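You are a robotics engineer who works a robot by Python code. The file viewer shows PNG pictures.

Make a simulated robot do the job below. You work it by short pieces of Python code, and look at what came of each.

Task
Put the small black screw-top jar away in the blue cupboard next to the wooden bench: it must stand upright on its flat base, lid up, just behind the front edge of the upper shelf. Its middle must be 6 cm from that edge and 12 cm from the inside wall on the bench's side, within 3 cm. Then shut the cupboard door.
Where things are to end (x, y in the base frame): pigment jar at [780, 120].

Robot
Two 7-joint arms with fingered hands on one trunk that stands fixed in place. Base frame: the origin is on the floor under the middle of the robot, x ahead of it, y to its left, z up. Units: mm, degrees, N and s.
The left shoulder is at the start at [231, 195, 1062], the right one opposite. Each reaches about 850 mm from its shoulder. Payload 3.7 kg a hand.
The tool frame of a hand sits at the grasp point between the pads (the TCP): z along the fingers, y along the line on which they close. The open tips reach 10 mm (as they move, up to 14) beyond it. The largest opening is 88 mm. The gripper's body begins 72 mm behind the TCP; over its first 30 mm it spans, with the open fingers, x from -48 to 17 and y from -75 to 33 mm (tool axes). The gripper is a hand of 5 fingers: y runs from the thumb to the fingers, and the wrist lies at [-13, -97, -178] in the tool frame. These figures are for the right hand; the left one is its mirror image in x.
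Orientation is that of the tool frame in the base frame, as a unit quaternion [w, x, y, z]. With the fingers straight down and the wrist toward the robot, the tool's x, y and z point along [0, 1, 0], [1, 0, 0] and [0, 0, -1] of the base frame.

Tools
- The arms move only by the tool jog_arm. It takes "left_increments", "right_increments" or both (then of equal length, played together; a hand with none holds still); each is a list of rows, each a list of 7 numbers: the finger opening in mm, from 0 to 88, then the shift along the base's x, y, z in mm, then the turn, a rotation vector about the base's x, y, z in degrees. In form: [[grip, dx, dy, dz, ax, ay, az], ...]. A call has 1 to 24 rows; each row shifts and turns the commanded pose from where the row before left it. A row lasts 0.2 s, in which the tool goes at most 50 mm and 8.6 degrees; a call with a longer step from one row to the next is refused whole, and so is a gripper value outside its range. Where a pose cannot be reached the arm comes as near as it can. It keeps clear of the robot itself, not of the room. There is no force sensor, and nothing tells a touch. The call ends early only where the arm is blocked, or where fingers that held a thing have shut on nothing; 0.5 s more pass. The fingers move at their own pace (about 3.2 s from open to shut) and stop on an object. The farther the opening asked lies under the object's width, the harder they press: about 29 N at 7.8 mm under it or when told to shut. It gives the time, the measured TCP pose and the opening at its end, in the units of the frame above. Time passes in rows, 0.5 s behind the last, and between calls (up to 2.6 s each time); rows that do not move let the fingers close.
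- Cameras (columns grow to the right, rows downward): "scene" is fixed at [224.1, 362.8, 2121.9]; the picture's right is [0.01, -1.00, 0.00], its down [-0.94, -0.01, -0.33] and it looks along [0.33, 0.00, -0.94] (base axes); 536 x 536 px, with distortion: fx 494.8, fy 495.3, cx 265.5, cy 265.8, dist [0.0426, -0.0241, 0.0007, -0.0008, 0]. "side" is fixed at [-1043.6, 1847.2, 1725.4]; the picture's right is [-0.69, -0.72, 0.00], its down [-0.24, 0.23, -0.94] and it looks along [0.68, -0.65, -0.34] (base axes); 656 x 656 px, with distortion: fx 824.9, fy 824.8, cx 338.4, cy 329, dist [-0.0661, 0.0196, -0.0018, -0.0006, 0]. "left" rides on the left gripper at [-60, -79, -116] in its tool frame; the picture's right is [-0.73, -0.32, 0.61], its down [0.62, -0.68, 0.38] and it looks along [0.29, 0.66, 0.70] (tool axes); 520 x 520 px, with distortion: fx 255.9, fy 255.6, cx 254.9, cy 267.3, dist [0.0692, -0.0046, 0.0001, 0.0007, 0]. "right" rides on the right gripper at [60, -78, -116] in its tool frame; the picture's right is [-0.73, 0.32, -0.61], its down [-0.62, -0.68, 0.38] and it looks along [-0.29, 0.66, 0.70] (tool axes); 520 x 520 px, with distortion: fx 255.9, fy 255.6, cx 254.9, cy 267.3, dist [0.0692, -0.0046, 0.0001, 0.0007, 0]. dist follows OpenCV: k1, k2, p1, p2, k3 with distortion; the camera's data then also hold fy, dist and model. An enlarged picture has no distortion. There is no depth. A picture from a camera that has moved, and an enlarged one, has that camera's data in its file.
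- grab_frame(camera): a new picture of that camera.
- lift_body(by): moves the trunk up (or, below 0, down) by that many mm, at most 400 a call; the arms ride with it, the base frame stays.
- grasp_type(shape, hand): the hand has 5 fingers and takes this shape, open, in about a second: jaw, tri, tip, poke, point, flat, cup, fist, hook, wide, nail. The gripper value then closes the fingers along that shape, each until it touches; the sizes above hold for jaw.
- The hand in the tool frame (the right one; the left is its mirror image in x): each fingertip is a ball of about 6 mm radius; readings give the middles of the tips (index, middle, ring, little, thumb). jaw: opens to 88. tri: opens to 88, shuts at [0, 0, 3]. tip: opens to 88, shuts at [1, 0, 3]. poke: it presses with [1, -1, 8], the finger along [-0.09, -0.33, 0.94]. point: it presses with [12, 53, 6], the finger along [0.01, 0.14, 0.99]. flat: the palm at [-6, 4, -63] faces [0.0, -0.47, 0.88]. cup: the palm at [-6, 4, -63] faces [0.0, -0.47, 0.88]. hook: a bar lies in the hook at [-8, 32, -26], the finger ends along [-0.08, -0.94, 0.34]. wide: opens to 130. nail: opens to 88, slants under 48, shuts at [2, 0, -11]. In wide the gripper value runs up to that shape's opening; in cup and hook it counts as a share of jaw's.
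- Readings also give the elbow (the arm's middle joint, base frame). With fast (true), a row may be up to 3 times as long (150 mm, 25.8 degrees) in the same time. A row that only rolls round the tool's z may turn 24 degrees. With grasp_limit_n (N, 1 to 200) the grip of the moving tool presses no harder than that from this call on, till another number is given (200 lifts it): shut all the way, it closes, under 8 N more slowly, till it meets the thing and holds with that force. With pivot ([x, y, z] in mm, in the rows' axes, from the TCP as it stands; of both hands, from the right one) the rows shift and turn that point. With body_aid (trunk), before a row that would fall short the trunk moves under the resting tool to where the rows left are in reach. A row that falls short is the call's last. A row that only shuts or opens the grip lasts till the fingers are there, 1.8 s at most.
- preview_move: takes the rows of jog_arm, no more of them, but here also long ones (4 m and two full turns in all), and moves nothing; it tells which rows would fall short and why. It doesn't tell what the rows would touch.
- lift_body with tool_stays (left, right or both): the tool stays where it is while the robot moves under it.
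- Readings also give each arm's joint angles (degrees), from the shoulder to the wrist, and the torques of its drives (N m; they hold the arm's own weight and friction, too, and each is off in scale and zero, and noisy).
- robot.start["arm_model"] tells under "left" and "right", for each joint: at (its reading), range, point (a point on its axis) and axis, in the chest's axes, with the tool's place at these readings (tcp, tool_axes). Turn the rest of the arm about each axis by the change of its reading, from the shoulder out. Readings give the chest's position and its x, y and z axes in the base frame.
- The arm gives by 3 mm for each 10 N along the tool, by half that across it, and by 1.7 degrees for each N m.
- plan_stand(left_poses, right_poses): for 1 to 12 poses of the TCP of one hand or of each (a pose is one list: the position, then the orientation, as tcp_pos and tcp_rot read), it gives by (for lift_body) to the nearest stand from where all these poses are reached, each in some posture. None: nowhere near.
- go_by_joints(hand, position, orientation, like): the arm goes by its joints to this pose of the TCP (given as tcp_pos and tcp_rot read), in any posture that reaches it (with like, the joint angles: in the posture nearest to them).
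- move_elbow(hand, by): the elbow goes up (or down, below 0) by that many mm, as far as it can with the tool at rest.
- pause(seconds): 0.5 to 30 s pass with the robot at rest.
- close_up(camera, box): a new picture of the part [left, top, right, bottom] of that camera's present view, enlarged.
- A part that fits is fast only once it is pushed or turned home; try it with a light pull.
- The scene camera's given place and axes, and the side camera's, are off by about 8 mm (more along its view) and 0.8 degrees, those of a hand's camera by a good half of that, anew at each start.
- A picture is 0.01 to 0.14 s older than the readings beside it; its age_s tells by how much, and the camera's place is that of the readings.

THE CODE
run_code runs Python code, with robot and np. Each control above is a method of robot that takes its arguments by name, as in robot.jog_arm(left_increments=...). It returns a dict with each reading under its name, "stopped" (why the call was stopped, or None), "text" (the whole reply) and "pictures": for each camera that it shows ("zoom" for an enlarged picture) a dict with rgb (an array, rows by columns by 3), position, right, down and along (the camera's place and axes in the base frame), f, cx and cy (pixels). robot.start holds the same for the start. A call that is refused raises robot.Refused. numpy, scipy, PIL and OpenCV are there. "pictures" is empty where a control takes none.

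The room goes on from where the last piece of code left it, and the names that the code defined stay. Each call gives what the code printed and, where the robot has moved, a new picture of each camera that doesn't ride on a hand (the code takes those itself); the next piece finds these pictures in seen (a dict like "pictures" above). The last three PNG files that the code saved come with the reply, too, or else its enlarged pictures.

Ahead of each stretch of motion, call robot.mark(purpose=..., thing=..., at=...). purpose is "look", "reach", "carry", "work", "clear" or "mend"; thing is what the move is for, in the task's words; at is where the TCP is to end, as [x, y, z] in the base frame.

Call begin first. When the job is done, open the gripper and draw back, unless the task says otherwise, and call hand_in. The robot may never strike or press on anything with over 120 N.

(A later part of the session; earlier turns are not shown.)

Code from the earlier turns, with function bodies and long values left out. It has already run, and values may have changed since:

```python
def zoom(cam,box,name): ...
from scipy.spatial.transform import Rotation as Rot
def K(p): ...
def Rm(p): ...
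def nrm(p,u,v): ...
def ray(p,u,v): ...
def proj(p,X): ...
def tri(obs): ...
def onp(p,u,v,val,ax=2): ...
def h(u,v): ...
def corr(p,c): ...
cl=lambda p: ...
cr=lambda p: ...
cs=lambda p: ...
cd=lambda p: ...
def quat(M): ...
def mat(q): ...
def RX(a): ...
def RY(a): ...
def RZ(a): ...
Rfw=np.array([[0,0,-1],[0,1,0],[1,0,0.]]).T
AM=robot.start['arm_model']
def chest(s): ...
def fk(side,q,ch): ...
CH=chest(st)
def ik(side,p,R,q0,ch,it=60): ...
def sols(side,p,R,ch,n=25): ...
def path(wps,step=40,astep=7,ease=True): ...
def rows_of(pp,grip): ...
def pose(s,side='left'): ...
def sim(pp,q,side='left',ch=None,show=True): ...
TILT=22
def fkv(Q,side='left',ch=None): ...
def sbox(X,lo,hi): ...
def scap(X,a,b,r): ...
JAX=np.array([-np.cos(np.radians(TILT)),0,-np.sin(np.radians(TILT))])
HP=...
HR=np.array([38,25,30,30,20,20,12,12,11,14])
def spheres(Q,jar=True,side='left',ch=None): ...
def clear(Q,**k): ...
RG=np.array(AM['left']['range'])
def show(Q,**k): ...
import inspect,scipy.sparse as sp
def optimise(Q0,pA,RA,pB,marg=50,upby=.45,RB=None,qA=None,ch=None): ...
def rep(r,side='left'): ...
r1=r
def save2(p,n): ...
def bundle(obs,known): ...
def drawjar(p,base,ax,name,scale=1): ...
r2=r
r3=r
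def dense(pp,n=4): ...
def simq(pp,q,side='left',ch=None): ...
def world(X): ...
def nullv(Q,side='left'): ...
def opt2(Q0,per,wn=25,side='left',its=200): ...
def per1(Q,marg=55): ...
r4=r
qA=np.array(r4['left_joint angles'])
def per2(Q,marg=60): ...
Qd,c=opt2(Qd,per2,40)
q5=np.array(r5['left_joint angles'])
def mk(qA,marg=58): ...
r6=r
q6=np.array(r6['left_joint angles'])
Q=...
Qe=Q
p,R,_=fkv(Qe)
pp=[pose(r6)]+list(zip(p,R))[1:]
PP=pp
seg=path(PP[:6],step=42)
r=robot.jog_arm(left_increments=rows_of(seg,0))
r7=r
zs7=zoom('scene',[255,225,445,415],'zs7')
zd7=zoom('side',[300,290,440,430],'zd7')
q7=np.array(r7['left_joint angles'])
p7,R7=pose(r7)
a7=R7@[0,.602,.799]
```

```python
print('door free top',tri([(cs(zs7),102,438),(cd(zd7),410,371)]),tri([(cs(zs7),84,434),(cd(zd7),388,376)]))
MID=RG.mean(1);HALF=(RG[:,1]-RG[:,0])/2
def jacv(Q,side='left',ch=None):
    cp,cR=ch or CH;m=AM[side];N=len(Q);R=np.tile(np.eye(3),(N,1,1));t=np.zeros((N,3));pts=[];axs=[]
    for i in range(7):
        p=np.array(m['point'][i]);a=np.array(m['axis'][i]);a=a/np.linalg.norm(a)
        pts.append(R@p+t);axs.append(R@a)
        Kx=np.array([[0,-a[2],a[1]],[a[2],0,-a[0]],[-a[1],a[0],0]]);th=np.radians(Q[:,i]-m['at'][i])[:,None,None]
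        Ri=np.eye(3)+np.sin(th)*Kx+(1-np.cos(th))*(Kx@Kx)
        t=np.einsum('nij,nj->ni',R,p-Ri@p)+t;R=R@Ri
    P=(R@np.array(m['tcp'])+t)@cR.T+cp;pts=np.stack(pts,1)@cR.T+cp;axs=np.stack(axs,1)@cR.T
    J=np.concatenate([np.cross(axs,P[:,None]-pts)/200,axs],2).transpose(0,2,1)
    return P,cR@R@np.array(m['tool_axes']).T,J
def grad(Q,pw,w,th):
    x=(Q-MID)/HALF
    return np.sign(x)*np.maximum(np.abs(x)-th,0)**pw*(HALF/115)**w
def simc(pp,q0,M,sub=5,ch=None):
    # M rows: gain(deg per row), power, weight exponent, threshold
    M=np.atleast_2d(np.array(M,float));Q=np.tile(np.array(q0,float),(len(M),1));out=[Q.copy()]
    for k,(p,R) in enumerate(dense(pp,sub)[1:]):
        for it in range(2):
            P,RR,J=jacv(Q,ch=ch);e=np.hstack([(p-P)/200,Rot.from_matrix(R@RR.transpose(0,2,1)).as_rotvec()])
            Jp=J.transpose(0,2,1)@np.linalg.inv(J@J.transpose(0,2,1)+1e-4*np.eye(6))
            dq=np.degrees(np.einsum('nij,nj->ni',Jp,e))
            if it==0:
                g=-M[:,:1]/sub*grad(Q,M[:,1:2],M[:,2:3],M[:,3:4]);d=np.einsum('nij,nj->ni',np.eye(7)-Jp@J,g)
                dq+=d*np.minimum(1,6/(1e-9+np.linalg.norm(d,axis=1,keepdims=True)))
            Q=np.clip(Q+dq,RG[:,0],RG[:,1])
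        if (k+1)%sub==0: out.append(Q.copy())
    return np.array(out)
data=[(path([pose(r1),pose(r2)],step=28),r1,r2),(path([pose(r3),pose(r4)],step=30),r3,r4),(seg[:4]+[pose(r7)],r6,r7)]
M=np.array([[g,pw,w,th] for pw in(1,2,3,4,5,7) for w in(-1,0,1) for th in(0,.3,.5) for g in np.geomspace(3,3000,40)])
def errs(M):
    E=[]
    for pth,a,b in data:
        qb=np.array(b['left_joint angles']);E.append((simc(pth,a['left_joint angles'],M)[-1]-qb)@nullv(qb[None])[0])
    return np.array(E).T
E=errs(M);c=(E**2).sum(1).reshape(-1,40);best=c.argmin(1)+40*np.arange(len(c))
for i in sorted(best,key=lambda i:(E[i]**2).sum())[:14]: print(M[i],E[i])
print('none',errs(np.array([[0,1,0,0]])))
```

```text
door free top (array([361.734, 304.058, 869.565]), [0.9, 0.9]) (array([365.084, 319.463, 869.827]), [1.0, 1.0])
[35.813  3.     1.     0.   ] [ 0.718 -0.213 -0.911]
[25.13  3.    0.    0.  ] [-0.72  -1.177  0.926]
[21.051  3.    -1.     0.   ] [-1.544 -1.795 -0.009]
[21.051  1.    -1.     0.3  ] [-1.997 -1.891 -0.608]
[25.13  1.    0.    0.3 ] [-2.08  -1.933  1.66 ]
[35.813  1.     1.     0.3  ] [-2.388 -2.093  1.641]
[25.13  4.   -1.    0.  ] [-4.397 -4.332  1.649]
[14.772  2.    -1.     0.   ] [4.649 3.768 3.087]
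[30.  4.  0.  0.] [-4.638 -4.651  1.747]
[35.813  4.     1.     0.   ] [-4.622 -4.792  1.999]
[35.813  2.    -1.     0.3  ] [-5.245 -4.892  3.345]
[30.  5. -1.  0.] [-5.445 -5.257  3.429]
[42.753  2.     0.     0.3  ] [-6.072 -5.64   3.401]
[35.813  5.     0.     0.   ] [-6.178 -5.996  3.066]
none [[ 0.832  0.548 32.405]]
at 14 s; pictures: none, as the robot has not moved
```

```python
DOOR=165.0
def world(X):
    Xd=(X-[694,223,0])@RZ(DOOR)
    return dict(bench=np.minimum(sbox(X,[499,302,850],[1150,2000,901]),sbox(X,[560,350,0],[1150,2000,901])),top=sbox(X,[698,-480,874],[1150,257,901]),wall=sbox(X,[698,232,0],[1150,257,901]),
      rdoor=sbox(X,[698,-480,0],[716,-110,901]),rhandle=scap(X,[665,-158,510],[665,-158,620],12),shelf=sbox(X,[726,-480,450],[1150,255,475]),tray=sbox(X,[750,-380,900],[1060,100,945]),
      door=sbox(Xd,[0,-9,95],[345,9,873]),tub=scap(X,[830,-50,480],[830,-50,560],68),
      rhand=np.minimum(scap(X,[630,-35,1290],[550,-25,1290],45),scap(X,[520,30,1385],[500,-35,1446],45)),head=scap(X,[350,-110,1240],[350,110,1240],65),
      trunk=np.minimum(scap(X,[215,0,1074],[100,0,920],105),scap(X,[0,0,500],[0,0,850],110)))
SH=np.array([231,195.5,1062.]);WT=np.array([12.7,-96.9,-177.8])
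def circle(W):
    d=np.linalg.norm(W-SH,axis=-1,keepdims=True);u=(W-SH)/d;a=(334**2-308.6**2+d**2)/(2*d);rr=np.sqrt(np.maximum(334**2-a**2,1))
    out=np.array([0,1,0])-u*u[...,1:2];out/=np.linalg.norm(out,axis=-1,keepdims=True);dn=np.cross(out,u)
    return SH+a*u,rr,dn,out,d
def swivel(Q):
    _,_,pts=fkv(np.atleast_2d(Q));c,rr,dn,out,d=circle(pts[:,5]);e=pts[:,3]-c
    return np.degrees(np.arctan2((e*out).sum(1),(e*dn).sum(1)))
print('swivel now',swivel(q7),swivel(q6),swivel(q5))
def armgeo(p,R,sw):
    W=p+R@WT;c,rr,dn,out,d=circle(W);s=np.radians(sw)
    E=c[:,None]+rr[:,None]*(np.cos(s)[...,None]*dn[:,None]+np.sin(s)[...,None]*out[:,None])
    X=np.stack([SH+(E-SH)*f for f in(.6,.8,1)]+[E+(W[:,None]-E)*f for f in(.25,.5,.75)],2)
    return X,np.array([46,46,47,46,52,60]),E,W,d
def hand(p,R,jar=True):
    H=HP;hr=list(HR)
    H=np.vstack([H,WT]);hr+=[40]
    if jar: H=np.vstack([H,JAX*25,-JAX*25]);hr+=[39,39]
    return p[:,None]+np.einsum('nij,kj->nki',R,H),np.array(hr)
def optc(Z0,per,its=150):
    N,n=Z0.shape;D=np.vstack([np.diff(np.eye(N),axis=0),2*np.diff(np.eye(N),2,axis=0)])
    def f(x):
        a,b=per(x.reshape(N,n));return np.r_[a.ravel(),(D@b).ravel()]
    x=Z0.ravel().copy();lam=1;r=f(x)
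    for it in range(its):
        Z=x.reshape(N,n);a,b=per(Z);A=[];B=[]
        for j in range(n):
            Z2=Z.copy();Z2[:,j]+=1e-3;a2,b2=per(Z2);A.append((a2-a)/1e-3);B.append((b2-b)/1e-3)
        A=np.stack(A,-1);B=np.stack(B,-1)
        J=sp.vstack([sp.block_diag([sp.csr_matrix(z) for z in A]),sp.kron(sp.csr_matrix(D),sp.eye(b.shape[1]))@sp.block_diag(list(B))]).tocsr()
        Hh=(J.T@J).toarray();g=J.T@r
        while lam<1e7:
            x2=x-np.linalg.solve(Hh+lam*np.eye(len(x)),g);r2=f(x2)
            if r2@r2<r@r:break
            lam*=4
        else: break
        done=r@r-r2@r2<1e-3;x,r=x2,r2;lam/=3
        if done:break
    return x.reshape(N,n),r@r
RUP=RY(TILT)@Rfw
def z2p(Z): return Z[:,:3],Rot.from_euler('ZYX',Z[:,3:],degrees=True).as_matrix()@RUP
def p2z(p,R): return np.r_[p,Rot.from_matrix(R@RUP.T).as_euler('ZYX',degrees=True)]
def mkc(zA,sw0,PB,swmax=80):
  def per(Z):
    N=len(Z);p,R=z2p(Z);k=np.arange(N)
    hi=np.minimum(sw0+8*k,swmax);sw=np.stack([hi,(hi+15)/2,np.full(N,15.)],1)
    X,r,E,W,d=armgeo(p,R,sw);c=[]
    for nm,v in world(X).items():
        if nm in('door','top','rdoor','bench'): c.append((np.maximum(0,np.minimum(40,k*12)[:,None,None]-(v-r))*1.5).reshape(N,-1))
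    X,r=hand(p,R)
    for nm,v in world(X).items(): c.append(np.maximum(0,dict(shelf=25,tub=50,rhand=45).get(nm,50)-(v-r))*1.5)
    fa=W[:,None]-E;fa/=np.linalg.norm(fa,axis=-1,keepdims=True);bend=np.degrees(np.arccos(np.clip(np.einsum('nki,ni->nk',fa,R@np.array([0,.602,.799])),-1,1)))
    c.append(np.maximum(0,bend-85)*2)
    e=np.zeros((N,12));e[0,:6]=(Z[0]-zA)*50;e[-1,6:9]=(p[-1]-PB)*10;e[-1,9:11]=Z[-1,4:]*20
    c.append(e);c.append(Z[:,4:]*.25);c.append(np.maximum(0,d-612)*3)
    return np.hstack(c),np.hstack([p/4,W/8,Z[:,3:]*1.2])
  return per
zA=p2z(*pose(r7));print(zA)
PB=np.array([786,116,575.])
Z0=np.vstack([np.linspace(zA,[580,-280,900,-90,0,0],8),np.linspace([580,-280,900,-90,0,0],[610,-50,680,-30,0,0],8)[1:],np.linspace([610,-50,680,-30,0,0],[*PB,-10,0,0],7)[1:]])
Z,c=optc(Z0,mkc(zA,swivel(q7)[0],PB));print(c)
MM=np.array([[0,3,0,0],[30,3,.5,0],[90,3,.5,0],[60,1,0,.5]])
def report(pp,q,jar=True,ch=None):
    O=simc(pp,q,MM,ch=ch)
    for i in range(len(pp)):
        X,r,*_=spheres(O[i],jar=jar,ch=ch);W=world(X);oth=min((float((v-r).min().round()),k) for k,v in W.items() if k not in('door',))
        print(i,p2z(*pp[i]).round(),O[i,1].round(),'sw',swivel(O[i]).round(),'door',(W['door']-r).min(1).round(),oth)
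    return O
p,R=z2p(Z);PP=[pose(r7)]+list(zip(p,R))[1:]
ext=path([PP[-1],(PB-[0,0,55],PP[-1][1])],step=20)[1:]
O=report(PP+ext+ext[-1:]*4,q7)
X,r,E,W,d=armgeo(p,R,np.tile([20,40,60,80,100.],(len(p),1)));print(np.c_[W.round(),d.round(),(world(X)['door']-r).min(2).round()])
```

```text
swivel now [22.654] [3.41] [38.471]
[ 683.6   -100.5   1081.6   -128.324   14.23    19.661]
5009.197788220038
0 [ 684. -100. 1082. -128.   14.   20.] [ 97.   6. -25.  93.  83. -76.  26.] sw [23. 23. 23. 23.] door [4. 4. 4. 4.] (32.0, 'bench')
1 [ 676. -138. 1074. -120.   15.   15.] [ 98.   7. -33.  99.  72. -70.  43.] sw [25. 29. 34. 31.] door [12.  9. 11.  9.] (21.0, 'bench')
2 [ 666. -172. 1062. -112.   15.   11.] [100.   6. -40. 104.  58. -69.  61.] sw [27. 33. 41. 37.] door [25. 17. 25. 18.] (30.0, 'bench')
3 [ 655. -198. 1044. -103.   15.    8.] [ 99.   4. -46. 108.  45. -71.  77.] sw [27. 37. 45. 41.] door [41. 24. 29. 24.] (43.0, 'bench')
4 [ 641. -215. 1020.  -95.   13.    6.] [ 97.   2. -52. 112.  31. -75.  90.] sw [28. 39. 46. 45.] door [59. 30. 25. 25.] (55.0, 'bench')
5 [ 628. -226.  992.  -87.   12.    5.] [ 92.  -1. -57. 115.  17. -79. 100.] sw [30. 41. 45. 49.] door [77. 42. 34. 28.] (58.0, 'rdoor')
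6 [ 615. -230.  960.  -79.   10.    4.] [ 86.  -3. -61. 117.   4. -83. 107.] sw [34. 44. 44. 52.] door [89. 62. 63. 40.] (51.0, 'rdoor')
7 [ 605. -229.  925.  -72.    8.    4.] [ 78.  -4. -65. 117. -11. -85. 111.] sw [40. 47. 42. 56.] door [93. 80. 90. 58.] (50.0, 'rdoor')
8 [ 598. -219.  887.  -65.    6.    4.] [ 68.  -4. -67. 117. -24. -83. 115.] sw [48. 50. 39. 60.] door [ 91.  88. 108.  70.] (49.0, 'trunk')
9 [ 594. -202.  848.  -58.    4.    4.] [ 59.  -3. -67. 115. -37. -78. 118.] sw [56. 51. 37. 61.] door [ 85.  92. 124.  77.] (42.0, 'trunk')
10 [ 592. -180.  809.  -52.    2.    4.] [ 49.  -2. -65. 113. -48. -73. 123.] sw [61. 51. 34. 60.] door [ 79. 102. 139.  82.] (37.0, 'trunk')
11 [ 592. -154.  771.  -46.    1.    5.] [ 42.  -1. -62. 109. -59. -68. 130.] sw [64. 49. 32. 57.] door [ 71. 115. 150.  90.] (34.0, 'trunk')
12 [ 594. -127.  733.  -40.   -1.    5.] [ 37.  -1. -59. 104. -69. -64. 139.] sw [66. 46. 32. 54.] door [ 65. 126. 153. 104.] (34.0, 'trunk')
13 [ 601. -100.  695.  -34.   -2.    5.] [ 34.  -1. -55.  98. -76. -63. 149.] sw [66. 44. 35. 51.] door [ 64. 130. 148. 114.] (38.0, 'trunk')
14 [616. -72. 659. -29.  -3.   5.] [ 35.  -2. -52.  90. -81. -64. 159.] sw [65. 42. 37. 48.] door [ 64. 130. 139. 118.] (42.0, 'trunk')
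15 [638. -44. 626. -23.  -3.   5.] [ 37.  -2. -49.  82. -82. -65. 167.] sw [64. 40. 38. 45.] door [ 65. 126. 129. 117.] (45.0, 'trunk')
16 [662. -12. 601. -18.  -3.   4.] [ 40.  -3. -46.  75. -83. -66. 172.] sw [59. 38. 38. 42.] door [ 72. 120. 121. 113.] (47.0, 'trunk')
17 [688.  21. 584. -12.  -3.   4.] [ 43.  -4. -42.  67. -82. -67. 172.] sw [49. 35. 35. 37.] door [ 86. 116. 115. 112.] (47.0, 'trunk')
18 [716.  55. 574.  -6.  -2.   3.] [ 47.  -6. -36.  61. -82. -67. 172.] sw [39. 30. 31. 31.] door [ 97. 102. 102. 102.] (35.0, 'shelf')
19 [749.  86. 572.  -1.  -1.   2.] [ 52.  -8. -30.  54. -81. -66. 172.] sw [29. 25. 27. 25.] door [80. 80. 80. 80.] (31.0, 'shelf')
20 [786. 116. 575.   3.  -0.   0.] [ 59.  -9. -24.  47. -80. -64. 172.] sw [21. 19. 22. 19.] door [60. 60. 60. 60.] (34.0, 'shelf')
21 [786. 116. 569.   3.  -0.   0.] [ 59. -10. -23.  44. -82. -63. 172.] sw [17. 18. 22. 18.] door [60. 60. 60. 60.] (27.0, 'shelf')
22 [786. 116. 556.   3.  -0.   0.] [ 61. -11. -23.  38. -84. -62. 172.] sw [16. 19. 23. 18.] door [59. 59. 59. 59.] (13.0, 'shelf')
23 [786. 116. 539.   3.  -0.   0.] [ 65. -12. -24.  27. -85. -62. 172.] sw [17. 21. 25. 20.] door [57. 57. 57. 57.] (-8.0, 'shelf')
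24 [786. 116. 526.   3.  -0.   0.] [ 68. -12. -26.  20. -85. -62. 172.] sw [19. 24. 30. 23.] door [52. 52. 53. 52.] (-21.0, 'shelf')
25 [786. 116. 520.   3.  -0.   0.] [ 78. -17. -29.   2. -86. -62. 172.] sw [  19. -152.   32. -154.] door [43. 72. 48. 71.] (-23.0, 'shelf')
26 [786. 116. 520.   3.  -0.   0.] [ 75. -15. -29.   5. -85. -63. 172.] sw [  20. -152.   34. -155.] door [49. 51. 47. 51.] (-25.0, 'shelf')
27 [786. 116. 520.   3.  -0.   0.] [ 76. -16. -29.   2. -84. -63. 172.] sw [  21. -151.   35. -155.] door [50. 54. 48. 51.] (-25.0, 'shelf')
28 [786. 116. 520.   3.  -0.   0.] [ 69. -12. -29.  17. -83. -64. 172.] sw [  21.   27.   35. -153.] door [48. 48. 45. 82.] (-24.0, 'shelf')
29 [786. 116. 520.   3.  -0.   0.] [ 67. -11. -30.  21. -83. -66. 172.] sw [  20.   28. -142. -154.] door [49. 43. 84. 58.] (-23.0, 'shelf')
[[ 697.   93. 1142.  483.   12.   30.   94.  151.  195.]
 [ 661.   51. 1144.  461.   26.   26.   90.  155.  200.]
 [ 626.   11. 1140.  443.   45.   25.   87.  157.  205.]
 [ 590.  -25. 1126.  426.   67.   26.   78.  156.  205.]
 [ 554.  -52. 1102.  409.   90.   31.   60.  140.  199.]
 [ 519.  -74. 1072.  395.  111.   48.   39.  111.  186.]
 [ 487.  -93. 1036.  386.  125.   76.   32.   74.  158.]
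 [ 459. -107.  997.  385.  138.  101.   53.   42.  107.]
 [ 438. -114.  953.  388.  154.  112.   73.   39.   58.]
 [ 422. -113.  907.  394.  170.  123.   82.   46.   33.]
 [ 409. -109.  863.  405.  183.  134.   85.   47.   30.]
 [ 401. -103.  820.  421.  190.  141.   85.   45.   27.]
 [ 399.  -96.  777.  441.  192.  145.   87.   42.   24.]
 [ 403.  -88.  736.  465.  190.  145.   87.   39.   22.]
 [ 417.  -79.  696.  494.  181.  139.   83.   39.   22.]
 [ 440.  -69.  664.  522.  170.  131.   77.   39.   24.]
 [ 467.  -56.  639.  546.  156.  121.   72.   40.   26.]
 [ 499.  -41.  623.  566.  143.  111.   68.   40.   28.]
 [ 534.  -26.  617.  582.  130.  101.   64.   39.   29.]
 [ 576.   -9.  620.  597.  118.   92.   60.   39.   31.]
 [ 622.   10.  630.  611.  107.   84.   57.   40.   33.]]
at 14 s; pictures: none, as the robot has not moved
```

```python
def opt3(Q0,per,wn=25,gain=30,its=200):
    N=len(Q0);D1=np.diff(np.eye(N),axis=0);D=np.vstack([D1,2*np.diff(np.eye(N),2,axis=0)])
    def nh(M,dq): 
        n=nullv(M);return (n*(dq+gain*grad(M,3,.5,0))).sum(1),n
    def f(x):
        Q=x.reshape(N,7);a,b=per(Q);return np.r_[a.ravel(),(D@b).ravel(),wn*nh((Q[1:]+Q[:-1])/2,D1@Q)[0]]
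    def jac(x):
        Q=x.reshape(N,7);a,b=per(Q);A=[];B=[];M=(Q[1:]+Q[:-1])/2;dq=D1@Q;h0,n=nh(M,dq);dn=np.zeros((N-1,7))
        for j in range(7):
            Q2=Q.copy();Q2[:,j]+=1e-3;a2,b2=per(Q2);A.append((a2-a)/1e-3);B.append((b2-b)/1e-3)
            M2=M.copy();M2[:,j]+=1e-2;dn[:,j]=(nh(M2,dq)[0]-h0)/1e-2
        A=np.stack(A,-1);B=np.stack(B,-1);Z=np.zeros((N-1,N*7))
        for i in range(N-1): Z[i,7*i:7*i+7]=dn[i]/2-n[i];Z[i,7*i+7:7*i+14]=dn[i]/2+n[i]
        return sp.vstack([sp.block_diag([sp.csr_matrix(z) for z in A]),sp.kron(sp.csr_matrix(D),sp.eye(b.shape[1]))@sp.block_diag(list(B)),sp.csr_matrix(wn*Z)]).tocsr()
    x=Q0.ravel().copy();lam=1;r=f(x)
    for it in range(its):
        J=jac(x);Hh=(J.T@J).toarray();g=J.T@r
        while lam<1e7:
            x2=x-np.linalg.solve(Hh+lam*np.eye(len(x)),g);r2=f(x2)
            if r2@r2<r@r:break
            lam*=4
        else: break
        done=r@r-r2@r2<1e-2;x,r=x2,r2;lam/=3
        if done:break
    return x.reshape(N,7),r@r
def mk3(qA,PB):
  def per(Q):
    N=len(Q);k=np.arange(N)
    X,r,p,R,pts=spheres(Q);c=[]
    for nm,v in world(X).items():
        m=np.minimum(dict(shelf=25,tub=50,trunk=35,head=40,rhand=45).get(nm,55),10+k*14)[:,None]
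        c.append(np.maximum(0,m-(v-r))*1.2)
    s=swivel(Q);sw=np.stack([s+np.minimum(4*k,30),s+np.minimum(2*k,15)],1)
    X,r,E,W,d=armgeo(p,R,sw);Wd=world(X)
    for nm in('door','top'): c.append((np.maximum(0,np.minimum(35,k*12)[:,None,None]-(Wd[nm]-r))*2).reshape(N,-1))
    c.append(np.maximum(0,Q-[150,120,100,130,130,90,110])*4);c.append(np.maximum(0,np.array([-40,-10,-100,20,-130,-90,-110])-Q)*4)
    e=np.zeros((N,14));e[0,7:]=(Q[0]-qA)*50
    e[-1,:3]=(p[-1]-PB)*5;e[-1,3:6]=(R[-1]@JAX-[0,0,1])*1000;e[-1,6]=max(0,np.linalg.norm(W[-1]-[0,0,52]-SH)-622)*10
    c.append(e);c.append(np.maximum(0,np.linspace(.8,1.1,N).clip(0,.96)-(R@JAX)[:,2])[:,None]*200)
    return np.hstack(c),np.hstack([Q*[1,1,.8,1,.7,.7,.7],p/4,R.reshape(N,9)*25])
  return per
Q=np.vstack([np.linspace(q7,[90,-4,-50,90,88,-48,15],5),np.linspace([90,-4,-50,90,88,-48,15],[42,2,-46,97,85,0,5],8)[1:],np.linspace([42,2,-46,97,85,0,5],[55,-3,-25,60,94,45,-14],9)[1:]])
for wn in(5,30): Q,c=opt3(Q,mk3(q7,PB),wn);print(c)
Qf=Q;p,R,_=fkv(Qf);PP=[pose(r7)]+list(zip(p,R))[1:]
ext=path([PP[-1],(PB-[0,0,52],PP[-1][1])],step=25)[1:]
O=report(PP+ext+ext[-1:]*4,q7)
X,r,E,W,d=armgeo(p,R,np.tile([20,40,60,80,100.],(len(p),1)));print(np.c_[W.round(),d.round(),(world(X)['door']-r).min(2).round()])
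rw=np.array(rows_of(PP,0));print(np.linalg.norm(rw[:,1:4],axis=1).round(),np.linalg.norm(rw[:,4:],axis=1).round(1))
```

```text
5306.561588048796
5358.774882213851
0 [ 684. -100. 1082. -128.   14.   20.] [ 97.   6. -25.  93.  83. -76.  26.] sw [23. 23. 23. 23.] door [4. 4. 4. 4.] (32.0, 'bench')
1 [ 648. -148. 1041. -132.    1.   25.] [ 85.   2. -27.  96.  88. -64.  20.] sw [18. 21. 26. 23.] door [33. 21.  4. 14.] (41.0, 'bench')
2 [ 613. -182. 1000. -133.   -9.   28.] [ 74.  -1. -31.  99.  90. -55.  14.] sw [16. 22. 28. 24.] door [74. 51. 28. 42.] (35.0, 'top')
3 [ 584. -204.  957. -131.  -16.   29.] [ 63.  -2. -35. 101.  91. -46.   8.] sw [15. 23. 30. 26.] door [98. 73. 50. 63.] (50.0, 'rdoor')
4 [ 569. -214.  907. -124.  -21.   26.] [ 54.  -2. -37. 102.  92. -39.   2.] sw [15. 25. 31. 29.] door [115.  86.  67.  74.] (43.0, 'trunk')
5 [ 563. -214.  858. -115.  -25.   21.] [ 45.  -2. -38. 101.  92. -31.  -3.] sw [14. 26. 31. 30.] door [133. 101.  84.  85.] (37.0, 'trunk')
6 [ 562. -204.  815. -104.  -26.   16.] [ 38.  -2. -37. 101.  92. -24.  -8.] sw [12. 26. 29. 31.] door [148. 120. 108. 103.] (32.0, 'trunk')
7 [ 565. -186.  778.  -95.  -24.   12.] [ 32.  -1. -36. 101.  92. -18. -11.] sw [11. 25. 28. 30.] door [159. 132. 126. 120.] (28.0, 'trunk')
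8 [ 571. -160.  748.  -87.  -22.    9.] [ 29.  -0. -34. 102.  92. -13. -12.] sw [ 9. 24. 26. 29.] door [164. 138. 134. 128.] (27.0, 'trunk')
9 [ 580. -131.  723.  -80.  -20.    7.] [ 26.   1. -32. 102.  91.  -9. -13.] sw [ 7. 23. 25. 28.] door [167. 141. 139. 134.] (26.0, 'trunk')
10 [ 592. -101.  701.  -73.  -17.    5.] [ 25.   2. -30. 101.  91.  -5. -13.] sw [ 5. 22. 23. 26.] door [169. 143. 140. 134.] (25.0, 'trunk')
11 [607. -71. 680. -67. -14.   5.] [ 24.   2. -28. 100.  90.  -1. -13.] sw [ 3. 21. 22. 22.] door [160. 135. 134. 134.] (25.0, 'trunk')
12 [626. -43. 661. -61. -12.   4.] [ 25.   2. -25.  97.  89.   3. -12.] sw [ 0. 20. 17. 13.] door [152. 127. 130. 136.] (24.0, 'trunk')
13 [647. -16. 643. -55. -10.   4.] [ 26.   1. -23.  94.  88.   7. -12.] sw [-3. 18. 12.  3.] door [146. 121. 129. 140.] (22.0, 'trunk')
14 [669.   9. 627. -49.  -8.   4.] [ 28.   0. -22.  90.  88.  12. -11.] sw [-11.  16.   8.  -8.] door [129. 116. 127. 129.] (15.0, 'trunk')
15 [692.  34. 613. -42.  -6.   3.] [ 31.  -1. -20.  86.  89.  16. -11.] sw [-20.  14.   5. -19.] door [ 98. 104. 104. 104.] (8.0, 'trunk')
16 [715.  56. 600. -36.  -5.   3.] [ 34.  -2. -18.  81.  89.  21. -11.] sw [-26.  13.   4. -25.] door [44. 82. 82. 45.] (11.0, 'trunk')
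17 [738.  77. 590. -30.  -3.   2.] [ 38.  -4. -16.  76.  91.  25. -11.] sw [-32.  11.   6. -32.] door [-10.  65.  65. -12.] (4.0, 'wall')
18 [762.  96. 582. -24.  -2.   1.] [ 43.  -5. -14.  70.  92.  29. -12.] sw [-39.   9.   7. -40.] door [-32.  54.  54. -38.] (-31.0, 'wall')
19 [786. 116. 575. -19.   0.  -0.] [ 48.  -6. -12.  63.  94.  32. -12.] sw [-48.   7.   7. -49.] door [-41.  50.  50. -42.] (-35.0, 'wall')
20 [786. 116. 569. -19.   0.  -0.] [ 48.  -6. -13.  62.  93.  33.  -9.] sw [-47.   9.   9. -50.] door [-29.  50.  50. -44.] (-48.0, 'wall')
21 [786. 116. 557. -19.   0.  -0.] [ 50.  -5. -15.  58.  90.  34.  -4.] sw [-47.  11.  12. -53.] door [-33.  50.  50. -46.] (-42.0, 'wall')
22 [786. 116. 541. -19.   0.  -0.] [ 52.  -4. -17.  52.  87.  35.   3.] sw [-47.  14.  14. -57.] door [-12.  50.  50. -33.] (-41.0, 'wall')
23 [786. 116. 529. -19.   0.  -0.] [ 54.  -4. -19.  47.  84.  36.   9.] sw [-47.  16.  16. -61.] door [ 12.  50.  50. -25.] (-49.0, 'wall')
24 [786. 116. 523. -19.   0.  -0.] [ 55.  -4. -19.  44.  82.  37.  12.] sw [-48.  17.  16. -65.] door [ 23.  50.  50. -30.] (-46.0, 'wall')
25 [786. 116. 523. -19.   0.  -0.] [ 55.  -4. -19.  44.  82.  37.  12.] sw [-48.  16.  15. -67.] door [ 23.  50.  50. -25.] (-49.0, 'wall')
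26 [786. 116. 523. -19.   0.  -0.] [ 55.  -4. -19.  44.  82.  37.  12.] sw [-48.  16.  15. -68.] door [ 23.  50.  50. -25.] (-50.0, 'wall')
27 [786. 116. 523. -19.   0.  -0.] [ 55.  -5. -18.  44.  81.  37.  12.] sw [-48.  16.  14. -69.] door [ 23.  50.  50. -28.] (-46.0, 'wall')
28 [786. 116. 523. -19.   0.  -0.] [ 55.  -5. -18.  44.  81.  37.  12.] sw [-48.  15.  14. -69.] door [ 23.  50.  50. -31.] (-43.0, 'wall')
[[ 697.   94. 1140.  484.   11.   29.   93.  151.  194.]
 [ 680.   52. 1053.  472.   29.  -27.   30.  106.  154.]
 [ 647.   17.  978.  460.   60.   -8.  -28.   45.  103.]
 [ 607.   -8.  912.  453.   89.   18.  -37.  -13.   51.]
 [ 568.  -19.  852.  451.  106.   39.  -18.  -54.    6.]
 [ 531.  -22.  802.  452.  122.   53.   -5.  -43.  -39.]
 [ 498.  -19.  764.  453.  137.   69.    3.  -36.  -52.]
 [ 473.   -9.  739.  453.  146.   84.    8.  -37.  -54.]
 [ 457.    5.  720.  452.  151.   93.   16.  -44.  -51.]
 [ 448.   22.  707.  451.  153.   96.   24.  -47.  -42.]
 [ 445.   38.  695.  453.  146.   89.   29.  -36.  -45.]
 [ 446.   52.  684.  458.  136.   82.   27.  -30.  -50.]
 [ 453.   63.  673.  468.  127.   75.   21.  -28.  -52.]
 [ 464.   70.  662.  480.  119.   67.   16.  -32.  -51.]
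 [ 479.   74.  652.  494.  113.   60.   14.  -39.  -49.]
 [ 496.   77.  644.  509.  105.   55.    2.  -47.  -45.]
 [ 516.   78.  637.  525.   99.   49.  -11.  -53.  -39.]
 [ 540.   78.  632.  542.   96.   38.  -18.  -51.  -49.]
 [ 566.   77.  630.  559.   86.   32.  -13.  -41.  -53.]
 [ 594.   80.  630.  576.   78.   31.   -7.  -33.  -43.]]
[72. 64. 57. 53. 49. 44. 41. 40. 40. 39. 39. 39. 38. 37. 36. 35. 33. 32. 32.] [14.8 10.3  8.   8.1  9.3  9.7  8.9  7.7  7.   6.6  6.5  6.5  6.5  6.5  6.6  6.5  6.3  5.9  5.3]
at 14 s; pictures: none, as the robot has not moved
```

```python
def mk3(qA,PB,k0=0,q5m=45,dsw=28):
  def per(Q):
    N=len(Q);k=np.arange(N)
    X,r,p,R,pts=spheres(Q);c=[]
    for nm,v in world(X).items():
        m=np.minimum(dict(shelf=25,tub=50,trunk=35,head=40,rhand=45).get(nm,55),(10+(k+k0)*14) if nm in('door','bench') else 99+k)[:,None]
        c.append(np.maximum(0,m-(v-r))*1.5)
    s=swivel(Q);sw=np.stack([s+np.minimum(6*k,dsw),s+np.minimum(3*k,dsw/2)],1)
    X,r,E,W,d=armgeo(p,R,sw);Wd=world(X)
    for nm in('door','top'): c.append((np.maximum(0,np.minimum(35,(k+k0)*12)[:,None,None]-(Wd[nm]-r))*2).reshape(N,-1))
    c.append(np.maximum(0,Q-[150,120,100,130,130,90,110])*4);c.append(np.maximum(0,np.array([-40,-10,-100,20,-130,-90,-110])-Q)*4)
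    c.append((np.maximum(0,Q[:,4]-q5m)*np.exp(-(Q[:,5]/22)**2))[:,None]*2)
    e=np.zeros((N,14));e[0,7:]=(Q[0]-qA)*50
    e[-1,:3]=(p[-1]-PB)*5;e[-1,3:6]=(R[-1]@JAX-[0,0,1])*1000;e[-1,6]=max(0,np.linalg.norm(W[-1]-[0,0,52]-SH)-622)*10
    c.append(e);c.append(np.maximum(0,np.linspace(.8,1.1,N).clip(0,.96)-(R@JAX)[:,2])[:,None]*200)
    return np.hstack(c),np.hstack([Q*[1,1,.8,1,.7,.7,.7],p/4,R.reshape(N,9)*25])
  return per
Q=np.vstack([np.linspace(q7,[90,-4,-50,95,70,-55,35],5),np.linspace([90,-4,-50,95,70,-55,35],[35,2,-40,100,45,-15,35],9)[1:],np.linspace([35,2,-40,100,45,-15,35],[50,-3,-20,60,85,35,-5],9)[1:]])
for wn in(5,30): Q,c=opt3(Q,mk3(q7,PB),wn);print(c)
Qf=Q;p,R,_=fkv(Qf);PP=path([pose(r7)]+list(zip(p,R))[1:],step=46,astep=8)
ext=path([PP[-1],(PB-[0,0,52],PP[-1][1])],step=25)[1:]
O=report(PP+ext+ext[-1:]*2,q7)
p=np.array([a for a,b in PP]);R=np.array([b for a,b in PP])
X,r,E,W,d=armgeo(p,R,np.tile([20,30,40,50,60,80.],(len(p),1)));print(np.c_[W.round(),d.round(),(world(X)['door']-r).min(2).round()])
```

```text
6666.326489943096
6728.384037991211
0 [ 684. -100. 1082. -128.   14.   20.] [ 97.   6. -25.  93.  83. -76.  26.] sw [23. 23. 23. 23.] door [4. 4. 4. 4.] (32.0, 'bench')
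1 [ 680. -115. 1077. -129.   14.   20.] [ 98.   7. -29.  93.  84. -72.  26.] sw [23. 26. 31. 28.] door [10.  6.  7.  6.] (19.0, 'bench')
2 [ 671. -143. 1066. -130.   15.   20.] [ 98.   6. -33.  93.  84. -69.  26.] sw [23. 29. 36. 32.] door [20. 11. 13. 11.] (24.0, 'bench')
3 [ 657. -182. 1050. -131.   15.   21.] [ 98.   4. -38.  93.  82. -64.  26.] sw [24. 32. 39. 36.] door [37. 20. 18. 17.] (39.0, 'bench')
4 [ 641. -219. 1030. -131.   15.   22.] [ 97.   1. -43.  93.  79. -59.  27.] sw [24. 35. 42. 40.] door [56. 30. 24. 25.] (54.0, 'bench')
5 [ 624. -254. 1007. -131.   15.   23.] [ 95.  -1. -48.  93.  75. -53.  27.] sw [25. 38. 45. 44.] door [76. 41. 31. 32.] (58.0, 'trunk')
6 [ 605. -284.  979. -130.   14.   25.] [ 92.  -2. -53.  93.  71. -46.  28.] sw [27. 42. 48. 48.] door [93. 52. 39. 38.] (54.0, 'trunk')
7 [ 587. -308.  946. -127.   11.   26.] [ 87.  -4. -57.  93.  65. -39.  30.] sw [29. 45. 52. 53.] door [104.  65.  49.  47.] (51.0, 'trunk')
8 [ 574. -321.  906. -124.    8.   27.] [ 80.  -4. -60.  93.  59. -32.  31.] sw [31. 49. 55. 56.] door [108.  74.  60.  56.] (48.0, 'trunk')
9 [ 566. -322.  862. -120.    3.   26.] [ 72.  -3. -61.  92.  53. -24.  33.] sw [33. 51. 56. 57.] door [110.  79.  68.  65.] (47.0, 'trunk')
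10 [ 561. -312.  818. -114.   -1.   25.] [ 64.  -2. -61.  91.  48. -17.  33.] sw [36. 51. 55. 56.] door [110.  81.  75.  73.] (47.0, 'trunk')
11 [ 557. -295.  777. -108.   -5.   23.] [ 56.  -1. -60.  90.  45.  -9.  33.] sw [40. 51. 53. 53.] door [107.  84.  80.  79.] (50.0, 'trunk')
12 [ 554. -274.  741. -101.   -9.   21.] [ 49.   1. -58.  89.  43.  -2.  33.] sw [47. 50. 50. 50.] door [97. 88. 87. 87.] (55.0, 'trunk')
13 [ 551. -249.  708.  -94.  -12.   18.] [ 43.   1. -55.  87.  43.   5.  32.] sw [54. 48. 47. 47.] door [ 79.  99. 102. 102.] (55.0, 'trunk')
14 [ 549. -222.  680.  -86.  -14.   15.] [ 38.   2. -53.  86.  43.  12.  32.] sw [57. 46. 44. 44.] door [ 79. 115. 119. 120.] (52.0, 'trunk')
15 [ 549. -192.  656.  -78.  -15.   13.] [ 33.   2. -50.  84.  43.  18.  31.] sw [57. 43. 41. 40.] door [ 87. 127. 130. 132.] (49.0, 'trunk')
16 [ 551. -162.  636.  -70.  -15.   11.] [ 29.   1. -47.  83.  44.  24.  30.] sw [55. 40. 38. 37.] door [100. 136. 139. 141.] (46.0, 'trunk')
17 [ 557. -131.  619.  -62.  -15.    9.] [ 27.   0. -43.  81.  46.  29.  29.] sw [52. 36. 35. 33.] door [112. 143. 144. 148.] (43.0, 'trunk')
18 [ 571. -100.  606.  -54.  -15.    8.] [ 25.  -1. -39.  79.  48.  33.  27.] sw [49. 32. 33. 30.] door [120. 148. 147. 152.] (40.0, 'trunk')
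19 [592. -68. 595. -46. -14.   7.] [ 25.  -3. -35.  77.  51.  36.  25.] sw [44. 27. 30. 26.] door [124. 151. 147. 153.] (38.0, 'trunk')
20 [619. -36. 587. -38. -13.   6.] [ 27.  -5. -30.  75.  55.  38.  21.] sw [39. 22. 26. 22.] door [125. 151. 145. 151.] (36.0, 'trunk')
21 [650.  -3. 581. -32. -11.   5.] [ 30.  -8. -26.  73.  60.  38.  17.] sw [34. 17. 23. 18.] door [124. 148. 140. 146.] (34.0, 'trunk')
22 [682.  28. 577. -26.  -9.   4.] [ 33.  -9. -21.  70.  65.  38.  12.] sw [29. 13. 20. 16.] door [119. 126. 126. 126.] (34.0, 'trunk')
23 [715.  58. 575. -21.  -6.   3.] [ 37. -10. -16.  68.  71.  38.   7.] sw [24.  8. 18. 14.] door [94. 94. 94. 94.] (34.0, 'trunk')
24 [749.  86. 574. -17.  -3.   2.] [ 43. -11. -12.  65.  77.  36.  -0.] sw [19.  4. 14. 13.] door [66. 66. 66. 66.] (36.0, 'trunk')
25 [774. 106. 574. -15.  -1.   1.] [ 46. -11.  -8.  62.  83.  35.  -6.] sw [16.  2. 12. 13.] door [54. 54. 54. 54.] (38.0, 'shelf')
26 [786. 116. 575. -14.  -0.   0.] [ 49. -11.  -8.  61.  87.  36.  -9.] sw [14.  1. 11. 14.] door [51. 51. 51. 51.] (39.0, 'shelf')
27 [786. 116. 569. -14.  -0.   0.] [ 49. -10.  -9.  59.  87.  37.  -6.] sw [15.  3. 11. 16.] door [51. 51. 51. 51.] (33.0, 'shelf')
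28 [786. 116. 557. -14.  -0.   0.] [ 51.  -9. -11.  55.  85.  38.  -2.] sw [16.  6. 13. 19.] door [51. 51. 51. 51.] (21.0, 'shelf')
29 [786. 116. 541. -14.  -0.   0.] [ 53.  -8. -14.  48.  83.  40.   5.] sw [19. 10. 14. 22.] door [51. 51. 51. 51.] (5.0, 'shelf')
30 [786. 116. 529. -14.  -0.   0.] [ 55.  -7. -15.  43.  81.  41.  10.] sw [20. 12. 15. 25.] door [51. 51. 51. 51.] (-7.0, 'shelf')
31 [786. 116. 523. -14.  -0.   0.] [ 56.  -7. -16.  40.  80.  42.  13.] sw [22. 13. 15. 26.] door [51. 51. 51. 51.] (-13.0, 'shelf')
32 [786. 116. 523. -14.  -0.   0.] [ 56.  -7. -16.  40.  80.  42.  13.] sw [22. 13. 14. 27.] door [51. 51. 51. 51.] (-13.0, 'shelf')
33 [786. 116. 523. -14.  -0.   0.] [ 56.  -7. -16.  40.  80.  42.  13.] sw [22. 13. 14. 27.] door [51. 51. 51. 51.] (-13.0, 'shelf')
[[ 697.   93. 1142.  483.   12.    9.   30.   59.   94.  151.]
 [ 694.   78. 1137.  484.   17.   10.   28.   56.   90.  150.]
 [ 689.   50. 1127.  485.   30.   14.   23.   50.   82.  148.]
 [ 678.   10. 1110.  486.   50.   26.   22.   41.   71.  141.]
 [ 663.  -26. 1089.  486.   72.   43.   28.   34.   58.  126.]
 [ 645.  -60. 1063.  486.   96.   65.   41.   33.   46.  107.]
 [ 623.  -88. 1028.  485.  115.   88.   59.   39.   37.   82.]
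 [ 600. -109.  985.  484.  127.  107.   82.   57.   39.   55.]
 [ 576. -120.  933.  485.  135.  117.   99.   74.   52.   33.]
 [ 553. -120.  877.  487.  141.  122.  105.   85.   62.   32.]
 [ 529. -112.  824.  490.  147.  127.  108.   90.   67.   34.]
 [ 504.  -99.  774.  494.  154.  133.  112.   91.   67.   33.]
 [ 479.  -85.  732.  500.  160.  139.  118.   91.   67.   32.]
 [ 454.  -71.  696.  505.  166.  146.  125.   96.   67.   30.]
 [ 430.  -58.  667.  510.  171.  152.  131.  104.   72.   28.]
 [ 410.  -46.  643.  515.  175.  156.  137.  112.   80.   28.]
 [ 393.  -35.  625.  520.  178.  160.  141.  120.   87.   30.]
 [ 384.  -26.  611.  525.  179.  161.  142.  123.   91.   33.]
 [ 385.  -19.  601.  531.  176.  159.  140.  121.   89.   32.]
 [ 397.  -13.  595.  537.  170.  153.  135.  113.   82.   28.]
 [ 418.   -6.  593.  544.  161.  144.  126.   99.   70.   20.]
 [ 447.    2.  594.  551.  149.  133.  111.   82.   55.   13.]
 [ 480.   13.  598.  558.  136.  119.   92.   64.   39.    6.]
 [ 517.   27.  604.  565.  122.   99.   73.   48.   26.   -2.]
 [ 555.   44.  615.  573.  105.   80.   56.   35.   16.  -10.]
 [ 583.   57.  624.  579.   93.   69.   47.   27.    9.  -16.]
 [ 598.   63.  629.  582.   87.   65.   43.   23.    6.  -18.]]
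at 14 s; pictures: none, as the robot has not moved
```

```python
up=[0,5,10,12,10,6,2,0,0,0,0]
seg=[(PP[i][0]+[0,0,up[i]],PP[i][1]) for i in range(10)]
d_=dense(PP[9:11],3);seg+=[d_[2],d_[3]]
O=report(seg,q7)
print('rhand',min(float((world(spheres(o)[0])['rhand']-spheres(o)[1]).min()) for o in O))
t=robot.preview_move(left_increments=rows_of(seg,0))['text'];print(t)
if t.startswith('every'):
    robot.mark(purpose='mend',thing='small black screw-top jar',at=seg[-1][0].tolist())
    r=robot.jog_arm(left_increments=rows_of(seg,0));rep(r);r8=r;seg8=seg
    q8=np.array(r8['left_joint angles']);print(swivel(q8),O[-1].round(1))
```

```text
0 [ 684. -100. 1082. -128.   14.   20.] [ 97.   6. -25.  93.  83. -76.  26.] sw [23. 23. 23. 23.] door [4. 4. 4. 4.] (32.0, 'bench')
1 [ 680. -115. 1082. -129.   14.   20.] [ 99.   7. -28.  93.  84. -73.  27.] sw [23. 26. 31. 28.] door [12.  9. 11.  9.] (21.0, 'bench')
2 [ 671. -143. 1076. -130.   15.   20.] [100.   6. -33.  93.  84. -69.  27.] sw [23. 29. 35. 32.] door [24. 16. 19. 17.] (29.0, 'bench')
3 [ 657. -182. 1062. -131.   15.   21.] [100.   4. -38.  92.  82. -64.  27.] sw [23. 32. 38. 36.] door [40. 25. 25. 24.] (43.0, 'bench')
4 [ 641. -219. 1040. -131.   15.   22.] [ 98.   1. -43.  92.  79. -59.  27.] sw [24. 35. 41. 40.] door [57. 33. 29. 29.] (56.0, 'bench')
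5 [ 624. -254. 1013. -131.   15.   23.] [ 96.  -1. -48.  93.  75. -53.  28.] sw [25. 38. 45. 44.] door [75. 42. 33. 34.] (58.0, 'trunk')
6 [ 605. -284.  981. -130.   14.   25.] [ 92.  -2. -53.  93.  71. -46.  29.] sw [27. 42. 48. 49.] door [93. 52. 39. 38.] (55.0, 'trunk')
7 [ 587. -308.  946. -127.   11.   26.] [ 87.  -4. -57.  93.  65. -39.  30.] sw [29. 46. 52. 54.] door [104.  64.  49.  46.] (51.0, 'trunk')
8 [ 574. -321.  906. -124.    8.   27.] [ 80.  -4. -60.  93.  59. -32.  32.] sw [31. 49. 55. 57.] door [108.  73.  60.  56.] (49.0, 'trunk')
9 [ 566. -322.  862. -120.    3.   26.] [ 72.  -3. -61.  92.  52. -24.  33.] sw [34. 51. 56. 57.] door [110.  79.  68.  65.] (47.0, 'trunk')
10 [ 563. -315.  833. -116.    0.   26.] [ 67.  -2. -61.  92.  49. -19.  34.] sw [35. 51. 55. 57.] door [109.  80.  72.  69.] (47.0, 'trunk')
11 [ 561. -312.  818. -114.   -1.   25.] [ 64.  -2. -61.  91.  47. -17.  34.] sw [36. 52. 55. 57.] door [109.  80.  74.  71.] (47.0, 'trunk')
rhand 58.89025006259479
every row is in reach
left fingertips at the last pose, as now bent (base frame): [[587.0, -327.0, 834.0], [594.0, -325.0, 823.0], [601.0, -320.0, 812.0], [608.0, -307.0, 803.0], [534.0, -301.0, 802.0]]
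stopped None t 16.3
  tcp_pos [562.4, -312.0, 817.9]
  tcp_rot [0.451, 0.742, 0.336, -0.364]
  gripper_width 47.6
  joint angles [66.0, -0.9, -63.0, 91.0, 46.5, -15.2, 36.8]
  joint torques [10.65, -6.3, 3.5, 6.84, -0.07, 0.98, 0.12]
  elbow [401.1, 164.2, 777.6]
  fingertips [[-5.7, 32.3, 3.0], [9.0, 34.2, 2.8], [22.9, 33.7, 0.1], [35.5, 30.1, -9.8], [1.7, -34.5, 1.6]]
  chest [214.9, 0.9, 1074.6] [0.7874, 0.0, -0.6164]
[54.513] [[ 55.3  -8.  -50.6  91.4  55.6 -25.9  13.9]
 [ 64.3  -1.9 -61.3  91.4  47.4 -16.6  34.1]
 [ 66.4  -0.8 -63.8  91.4  43.2 -14.7  40.8]
 [ 67.1  -0.5 -64.6  91.4  41.6 -14.2  43.2]]
at 16 s; pictures: scene, side
```

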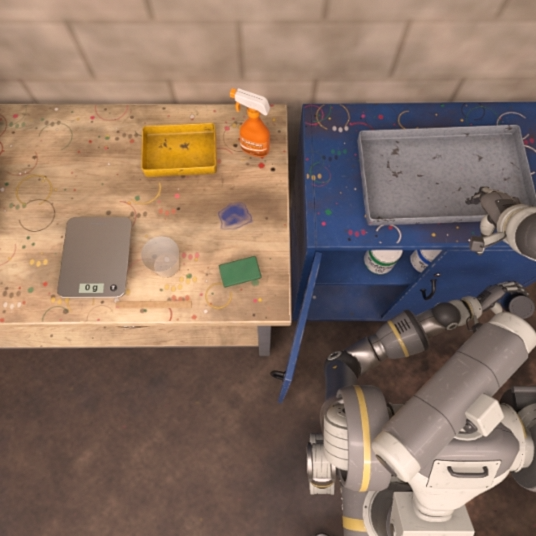

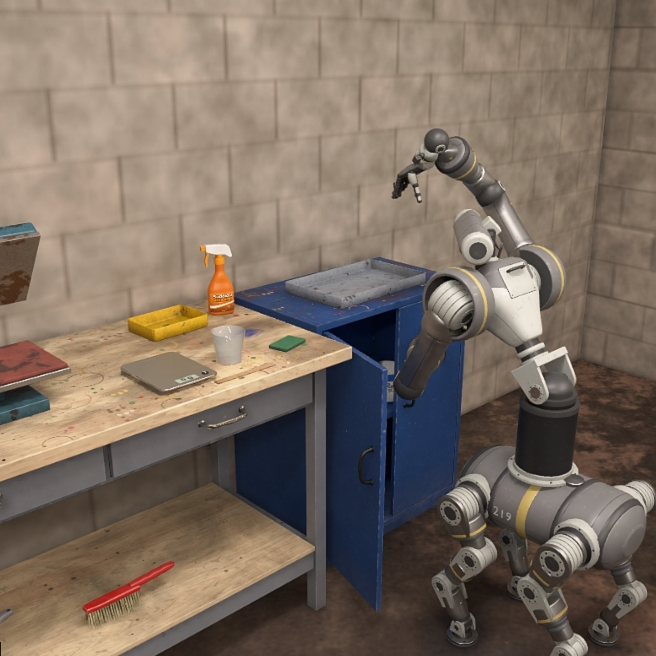

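```python
L8=robot.grab_frame(camera='left')['pictures']['left'];save2(L8,'L8')
data.append((seg8,r7,r8))
M=np.array([[g,pw,w,th] for pw in(1,2,3,4,5) for w in(-1,0,1,2) for th in(0,.3,.5) for g in np.geomspace(10,300,40)])
E=errs(M);c=(E**2).sum(1).reshape(-1,40);best=c.argmin(1)+40*np.arange(len(c))
for i in sorted(best,key=lambda i:(E[i]**2).sum())[:8]: print(M[i],E[i])
MM=np.array([[25,3,0,0],[38,3,1,0],[90,3,.5,0],[60,1,0,.5]])
Q=np.array([q8]+[q for q in Qf if q[0]<60 or q[5]>0])
for wn in(10,30): Q,c=opt3(Q,mk3(q8,PB,k0=5,q5m=48,dsw=22),wn,gain=40);print(c)
Qg=Q;p,R,_=fkv(Qg);PP2=path([pose(r8)]+list(zip(p,R))[1:],step=44,astep=8)
ext=path([PP2[-1],(PB-[0,0,52],PP2[-1][1])],step=25)[1:]
O=report(PP2+ext,q8)
X,r_,*_=spheres(O[:,1]);print({k:float((v-r_).min().round()) for k,v in world(X).items()})
```

```text
[20.091  3.    -1.     0.   ] [-1.465 -1.707  1.01  -0.481]
[28.477  3.     0.     0.   ] [-0.84  -1.358 -1.693  1.059]
[20.091  1.    -1.     0.3  ] [-1.899 -1.811  0.53  -1.307]
[28.477  1.     0.     0.3  ] [-2.328 -2.119 -1.182  1.601]
[40.364  3.     1.     0.   ] [ 0.745 -0.31  -3.134  4.417]
[23.919  4.    -1.     0.   ] [-4.196 -4.134  2.639  0.575]
[16.875  2.    -1.     0.   ] [5.043 4.087 0.064 0.187]
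[31.072  4.     0.     0.   ] [-4.78  -4.798  1.056  1.981]
3608.629644004622
3616.756080144968
0 [ 562. -312.  818. -114.   -1.   25.] [ 66.  -1. -63.  91.  46. -15.  37.] sw [55. 55. 55. 55.] door [75. 75. 75. 75.] (63.0, 'trunk')
1 [ 564. -304.  812. -112.   -3.   25.] [ 64.  -0. -62.  92.  45. -13.  37.] sw [54. 54. 54. 54.] door [74. 74. 73. 73.] (63.0, 'trunk')
2 [ 567. -287.  800. -108.   -6.   25.] [ 60.   1. -61.  92.  44.  -8.  37.] sw [53. 53. 53. 53.] door [70. 70. 69. 69.] (64.0, 'trunk')
3 [ 570. -262.  784. -103.  -11.   25.] [ 54.   3. -59.  93.  43.  -1.  37.] sw [51. 51. 51. 51.] door [68. 68. 67. 67.] (64.0, 'trunk')
4 [ 572. -235.  769.  -96.  -16.   24.] [ 47.   4. -55.  93.  42.   5.  36.] sw [48. 48. 48. 48.] door [73. 73. 74. 74.] (62.0, 'trunk')
5 [ 574. -206.  753.  -89.  -19.   22.] [ 41.   4. -52.  94.  42.  11.  35.] sw [45. 45. 44. 45.] door [89. 89. 91. 90.] (60.0, 'trunk')
6 [ 577. -175.  738.  -81.  -21.   20.] [ 36.   4. -48.  94.  42.  16.  33.] sw [41. 41. 41. 41.] door [111. 111. 112. 111.] (57.0, 'trunk')
7 [ 581. -144.  722.  -72.  -22.   17.] [ 31.   3. -44.  94.  43.  20.  32.] sw [37. 37. 37. 37.] door [128. 129. 128. 128.] (53.0, 'trunk')
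8 [ 587. -112.  705.  -64.  -22.   15.] [ 27.   2. -40.  94.  44.  23.  29.] sw [32. 32. 33. 33.] door [139. 139. 138. 138.] (49.0, 'trunk')
9 [599. -81. 686. -56. -21.  12.] [ 24.   0. -35.  92.  46.  26.  27.] sw [28. 27. 29. 29.] door [147. 147. 144. 145.] (45.0, 'trunk')
10 [616. -51. 667. -48. -20.  10.] [ 24.  -3. -31.  90.  49.  29.  24.] sw [23. 22. 26. 25.] door [151. 152. 146. 148.] (40.0, 'trunk')
11 [638. -21. 648. -40. -18.   9.] [ 25.  -5. -26.  86.  52.  31.  21.] sw [18. 17. 23. 21.] door [153. 154. 145. 148.] (36.0, 'trunk')
12 [664.   9. 631. -33. -15.   7.] [ 28.  -8. -22.  82.  56.  33.  17.] sw [13. 12. 21. 18.] door [143. 143. 140. 143.] (33.0, 'trunk')
13 [691.  37. 616. -27. -12.   6.] [ 31. -10. -18.  77.  61.  34.  12.] sw [ 9.  8. 19. 16.] door [114. 114. 114. 114.] (31.0, 'trunk')
14 [721.  64. 601. -21.  -9.   5.] [ 36. -12. -13.  72.  66.  34.   7.] sw [ 6.  4. 17. 15.] door [86. 86. 86. 86.] (31.0, 'trunk')
15 [752.  90. 588. -17.  -5.   3.] [ 42. -13.  -8.  67.  73.  34.   0.] sw [ 2. -0. 14. 14.] door [63. 63. 63. 63.] (32.0, 'trunk')
16 [775. 107. 579. -15.  -2.   1.] [ 46. -14.  -4.  63.  79.  33.  -5.] sw [ 0. -3. 12. 14.] door [53. 53. 53. 53.] (34.0, 'trunk')
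17 [786. 116. 575. -14.  -0.   0.] [ 48. -13.  -3.  61.  82.  33.  -8.] sw [ 0. -4. 11. 15.] door [51. 51. 51. 51.] (35.0, 'trunk')
18 [786. 116. 569. -14.  -0.   0.] [ 49. -12.  -5.  59.  82.  34.  -6.] sw [ 3. -2. 11. 17.] door [51. 51. 51. 51.] (33.0, 'shelf')
19 [786. 116. 557. -14.  -0.   0.] [ 50. -11.  -7.  55.  81.  36.  -1.] sw [ 7.  1. 13. 20.] door [51. 51. 51. 51.] (21.0, 'shelf')
20 [786. 116. 541. -14.  -0.   0.] [ 53. -10.  -9.  48.  78.  38.   5.] sw [11.  5. 14. 23.] door [51. 51. 51. 51.] (5.0, 'shelf')
21 [786. 116. 529. -14.  -0.   0.] [ 55.  -9. -11.  43.  76.  39.  11.] sw [13.  7. 15. 25.] door [51. 51. 51. 51.] (-7.0, 'shelf')
22 [786. 116. 523. -14.  -0.   0.] [ 56.  -9. -12.  40.  75.  40.  13.] sw [15.  8. 15. 27.] door [51. 51. 51. 51.] (-13.0, 'shelf')
{'bench': 136.0, 'top': 82.0, 'wall': 57.0, 'rdoor': 54.0, 'rhandle': 53.0, 'shelf': -13.0, 'tray': 140.0, 'door': 51.0, 'tub': 50.0, 'rhand': 371.0, 'head': 168.0, 'trunk': 31.0}
at 16 s; pictures: L8.png
```

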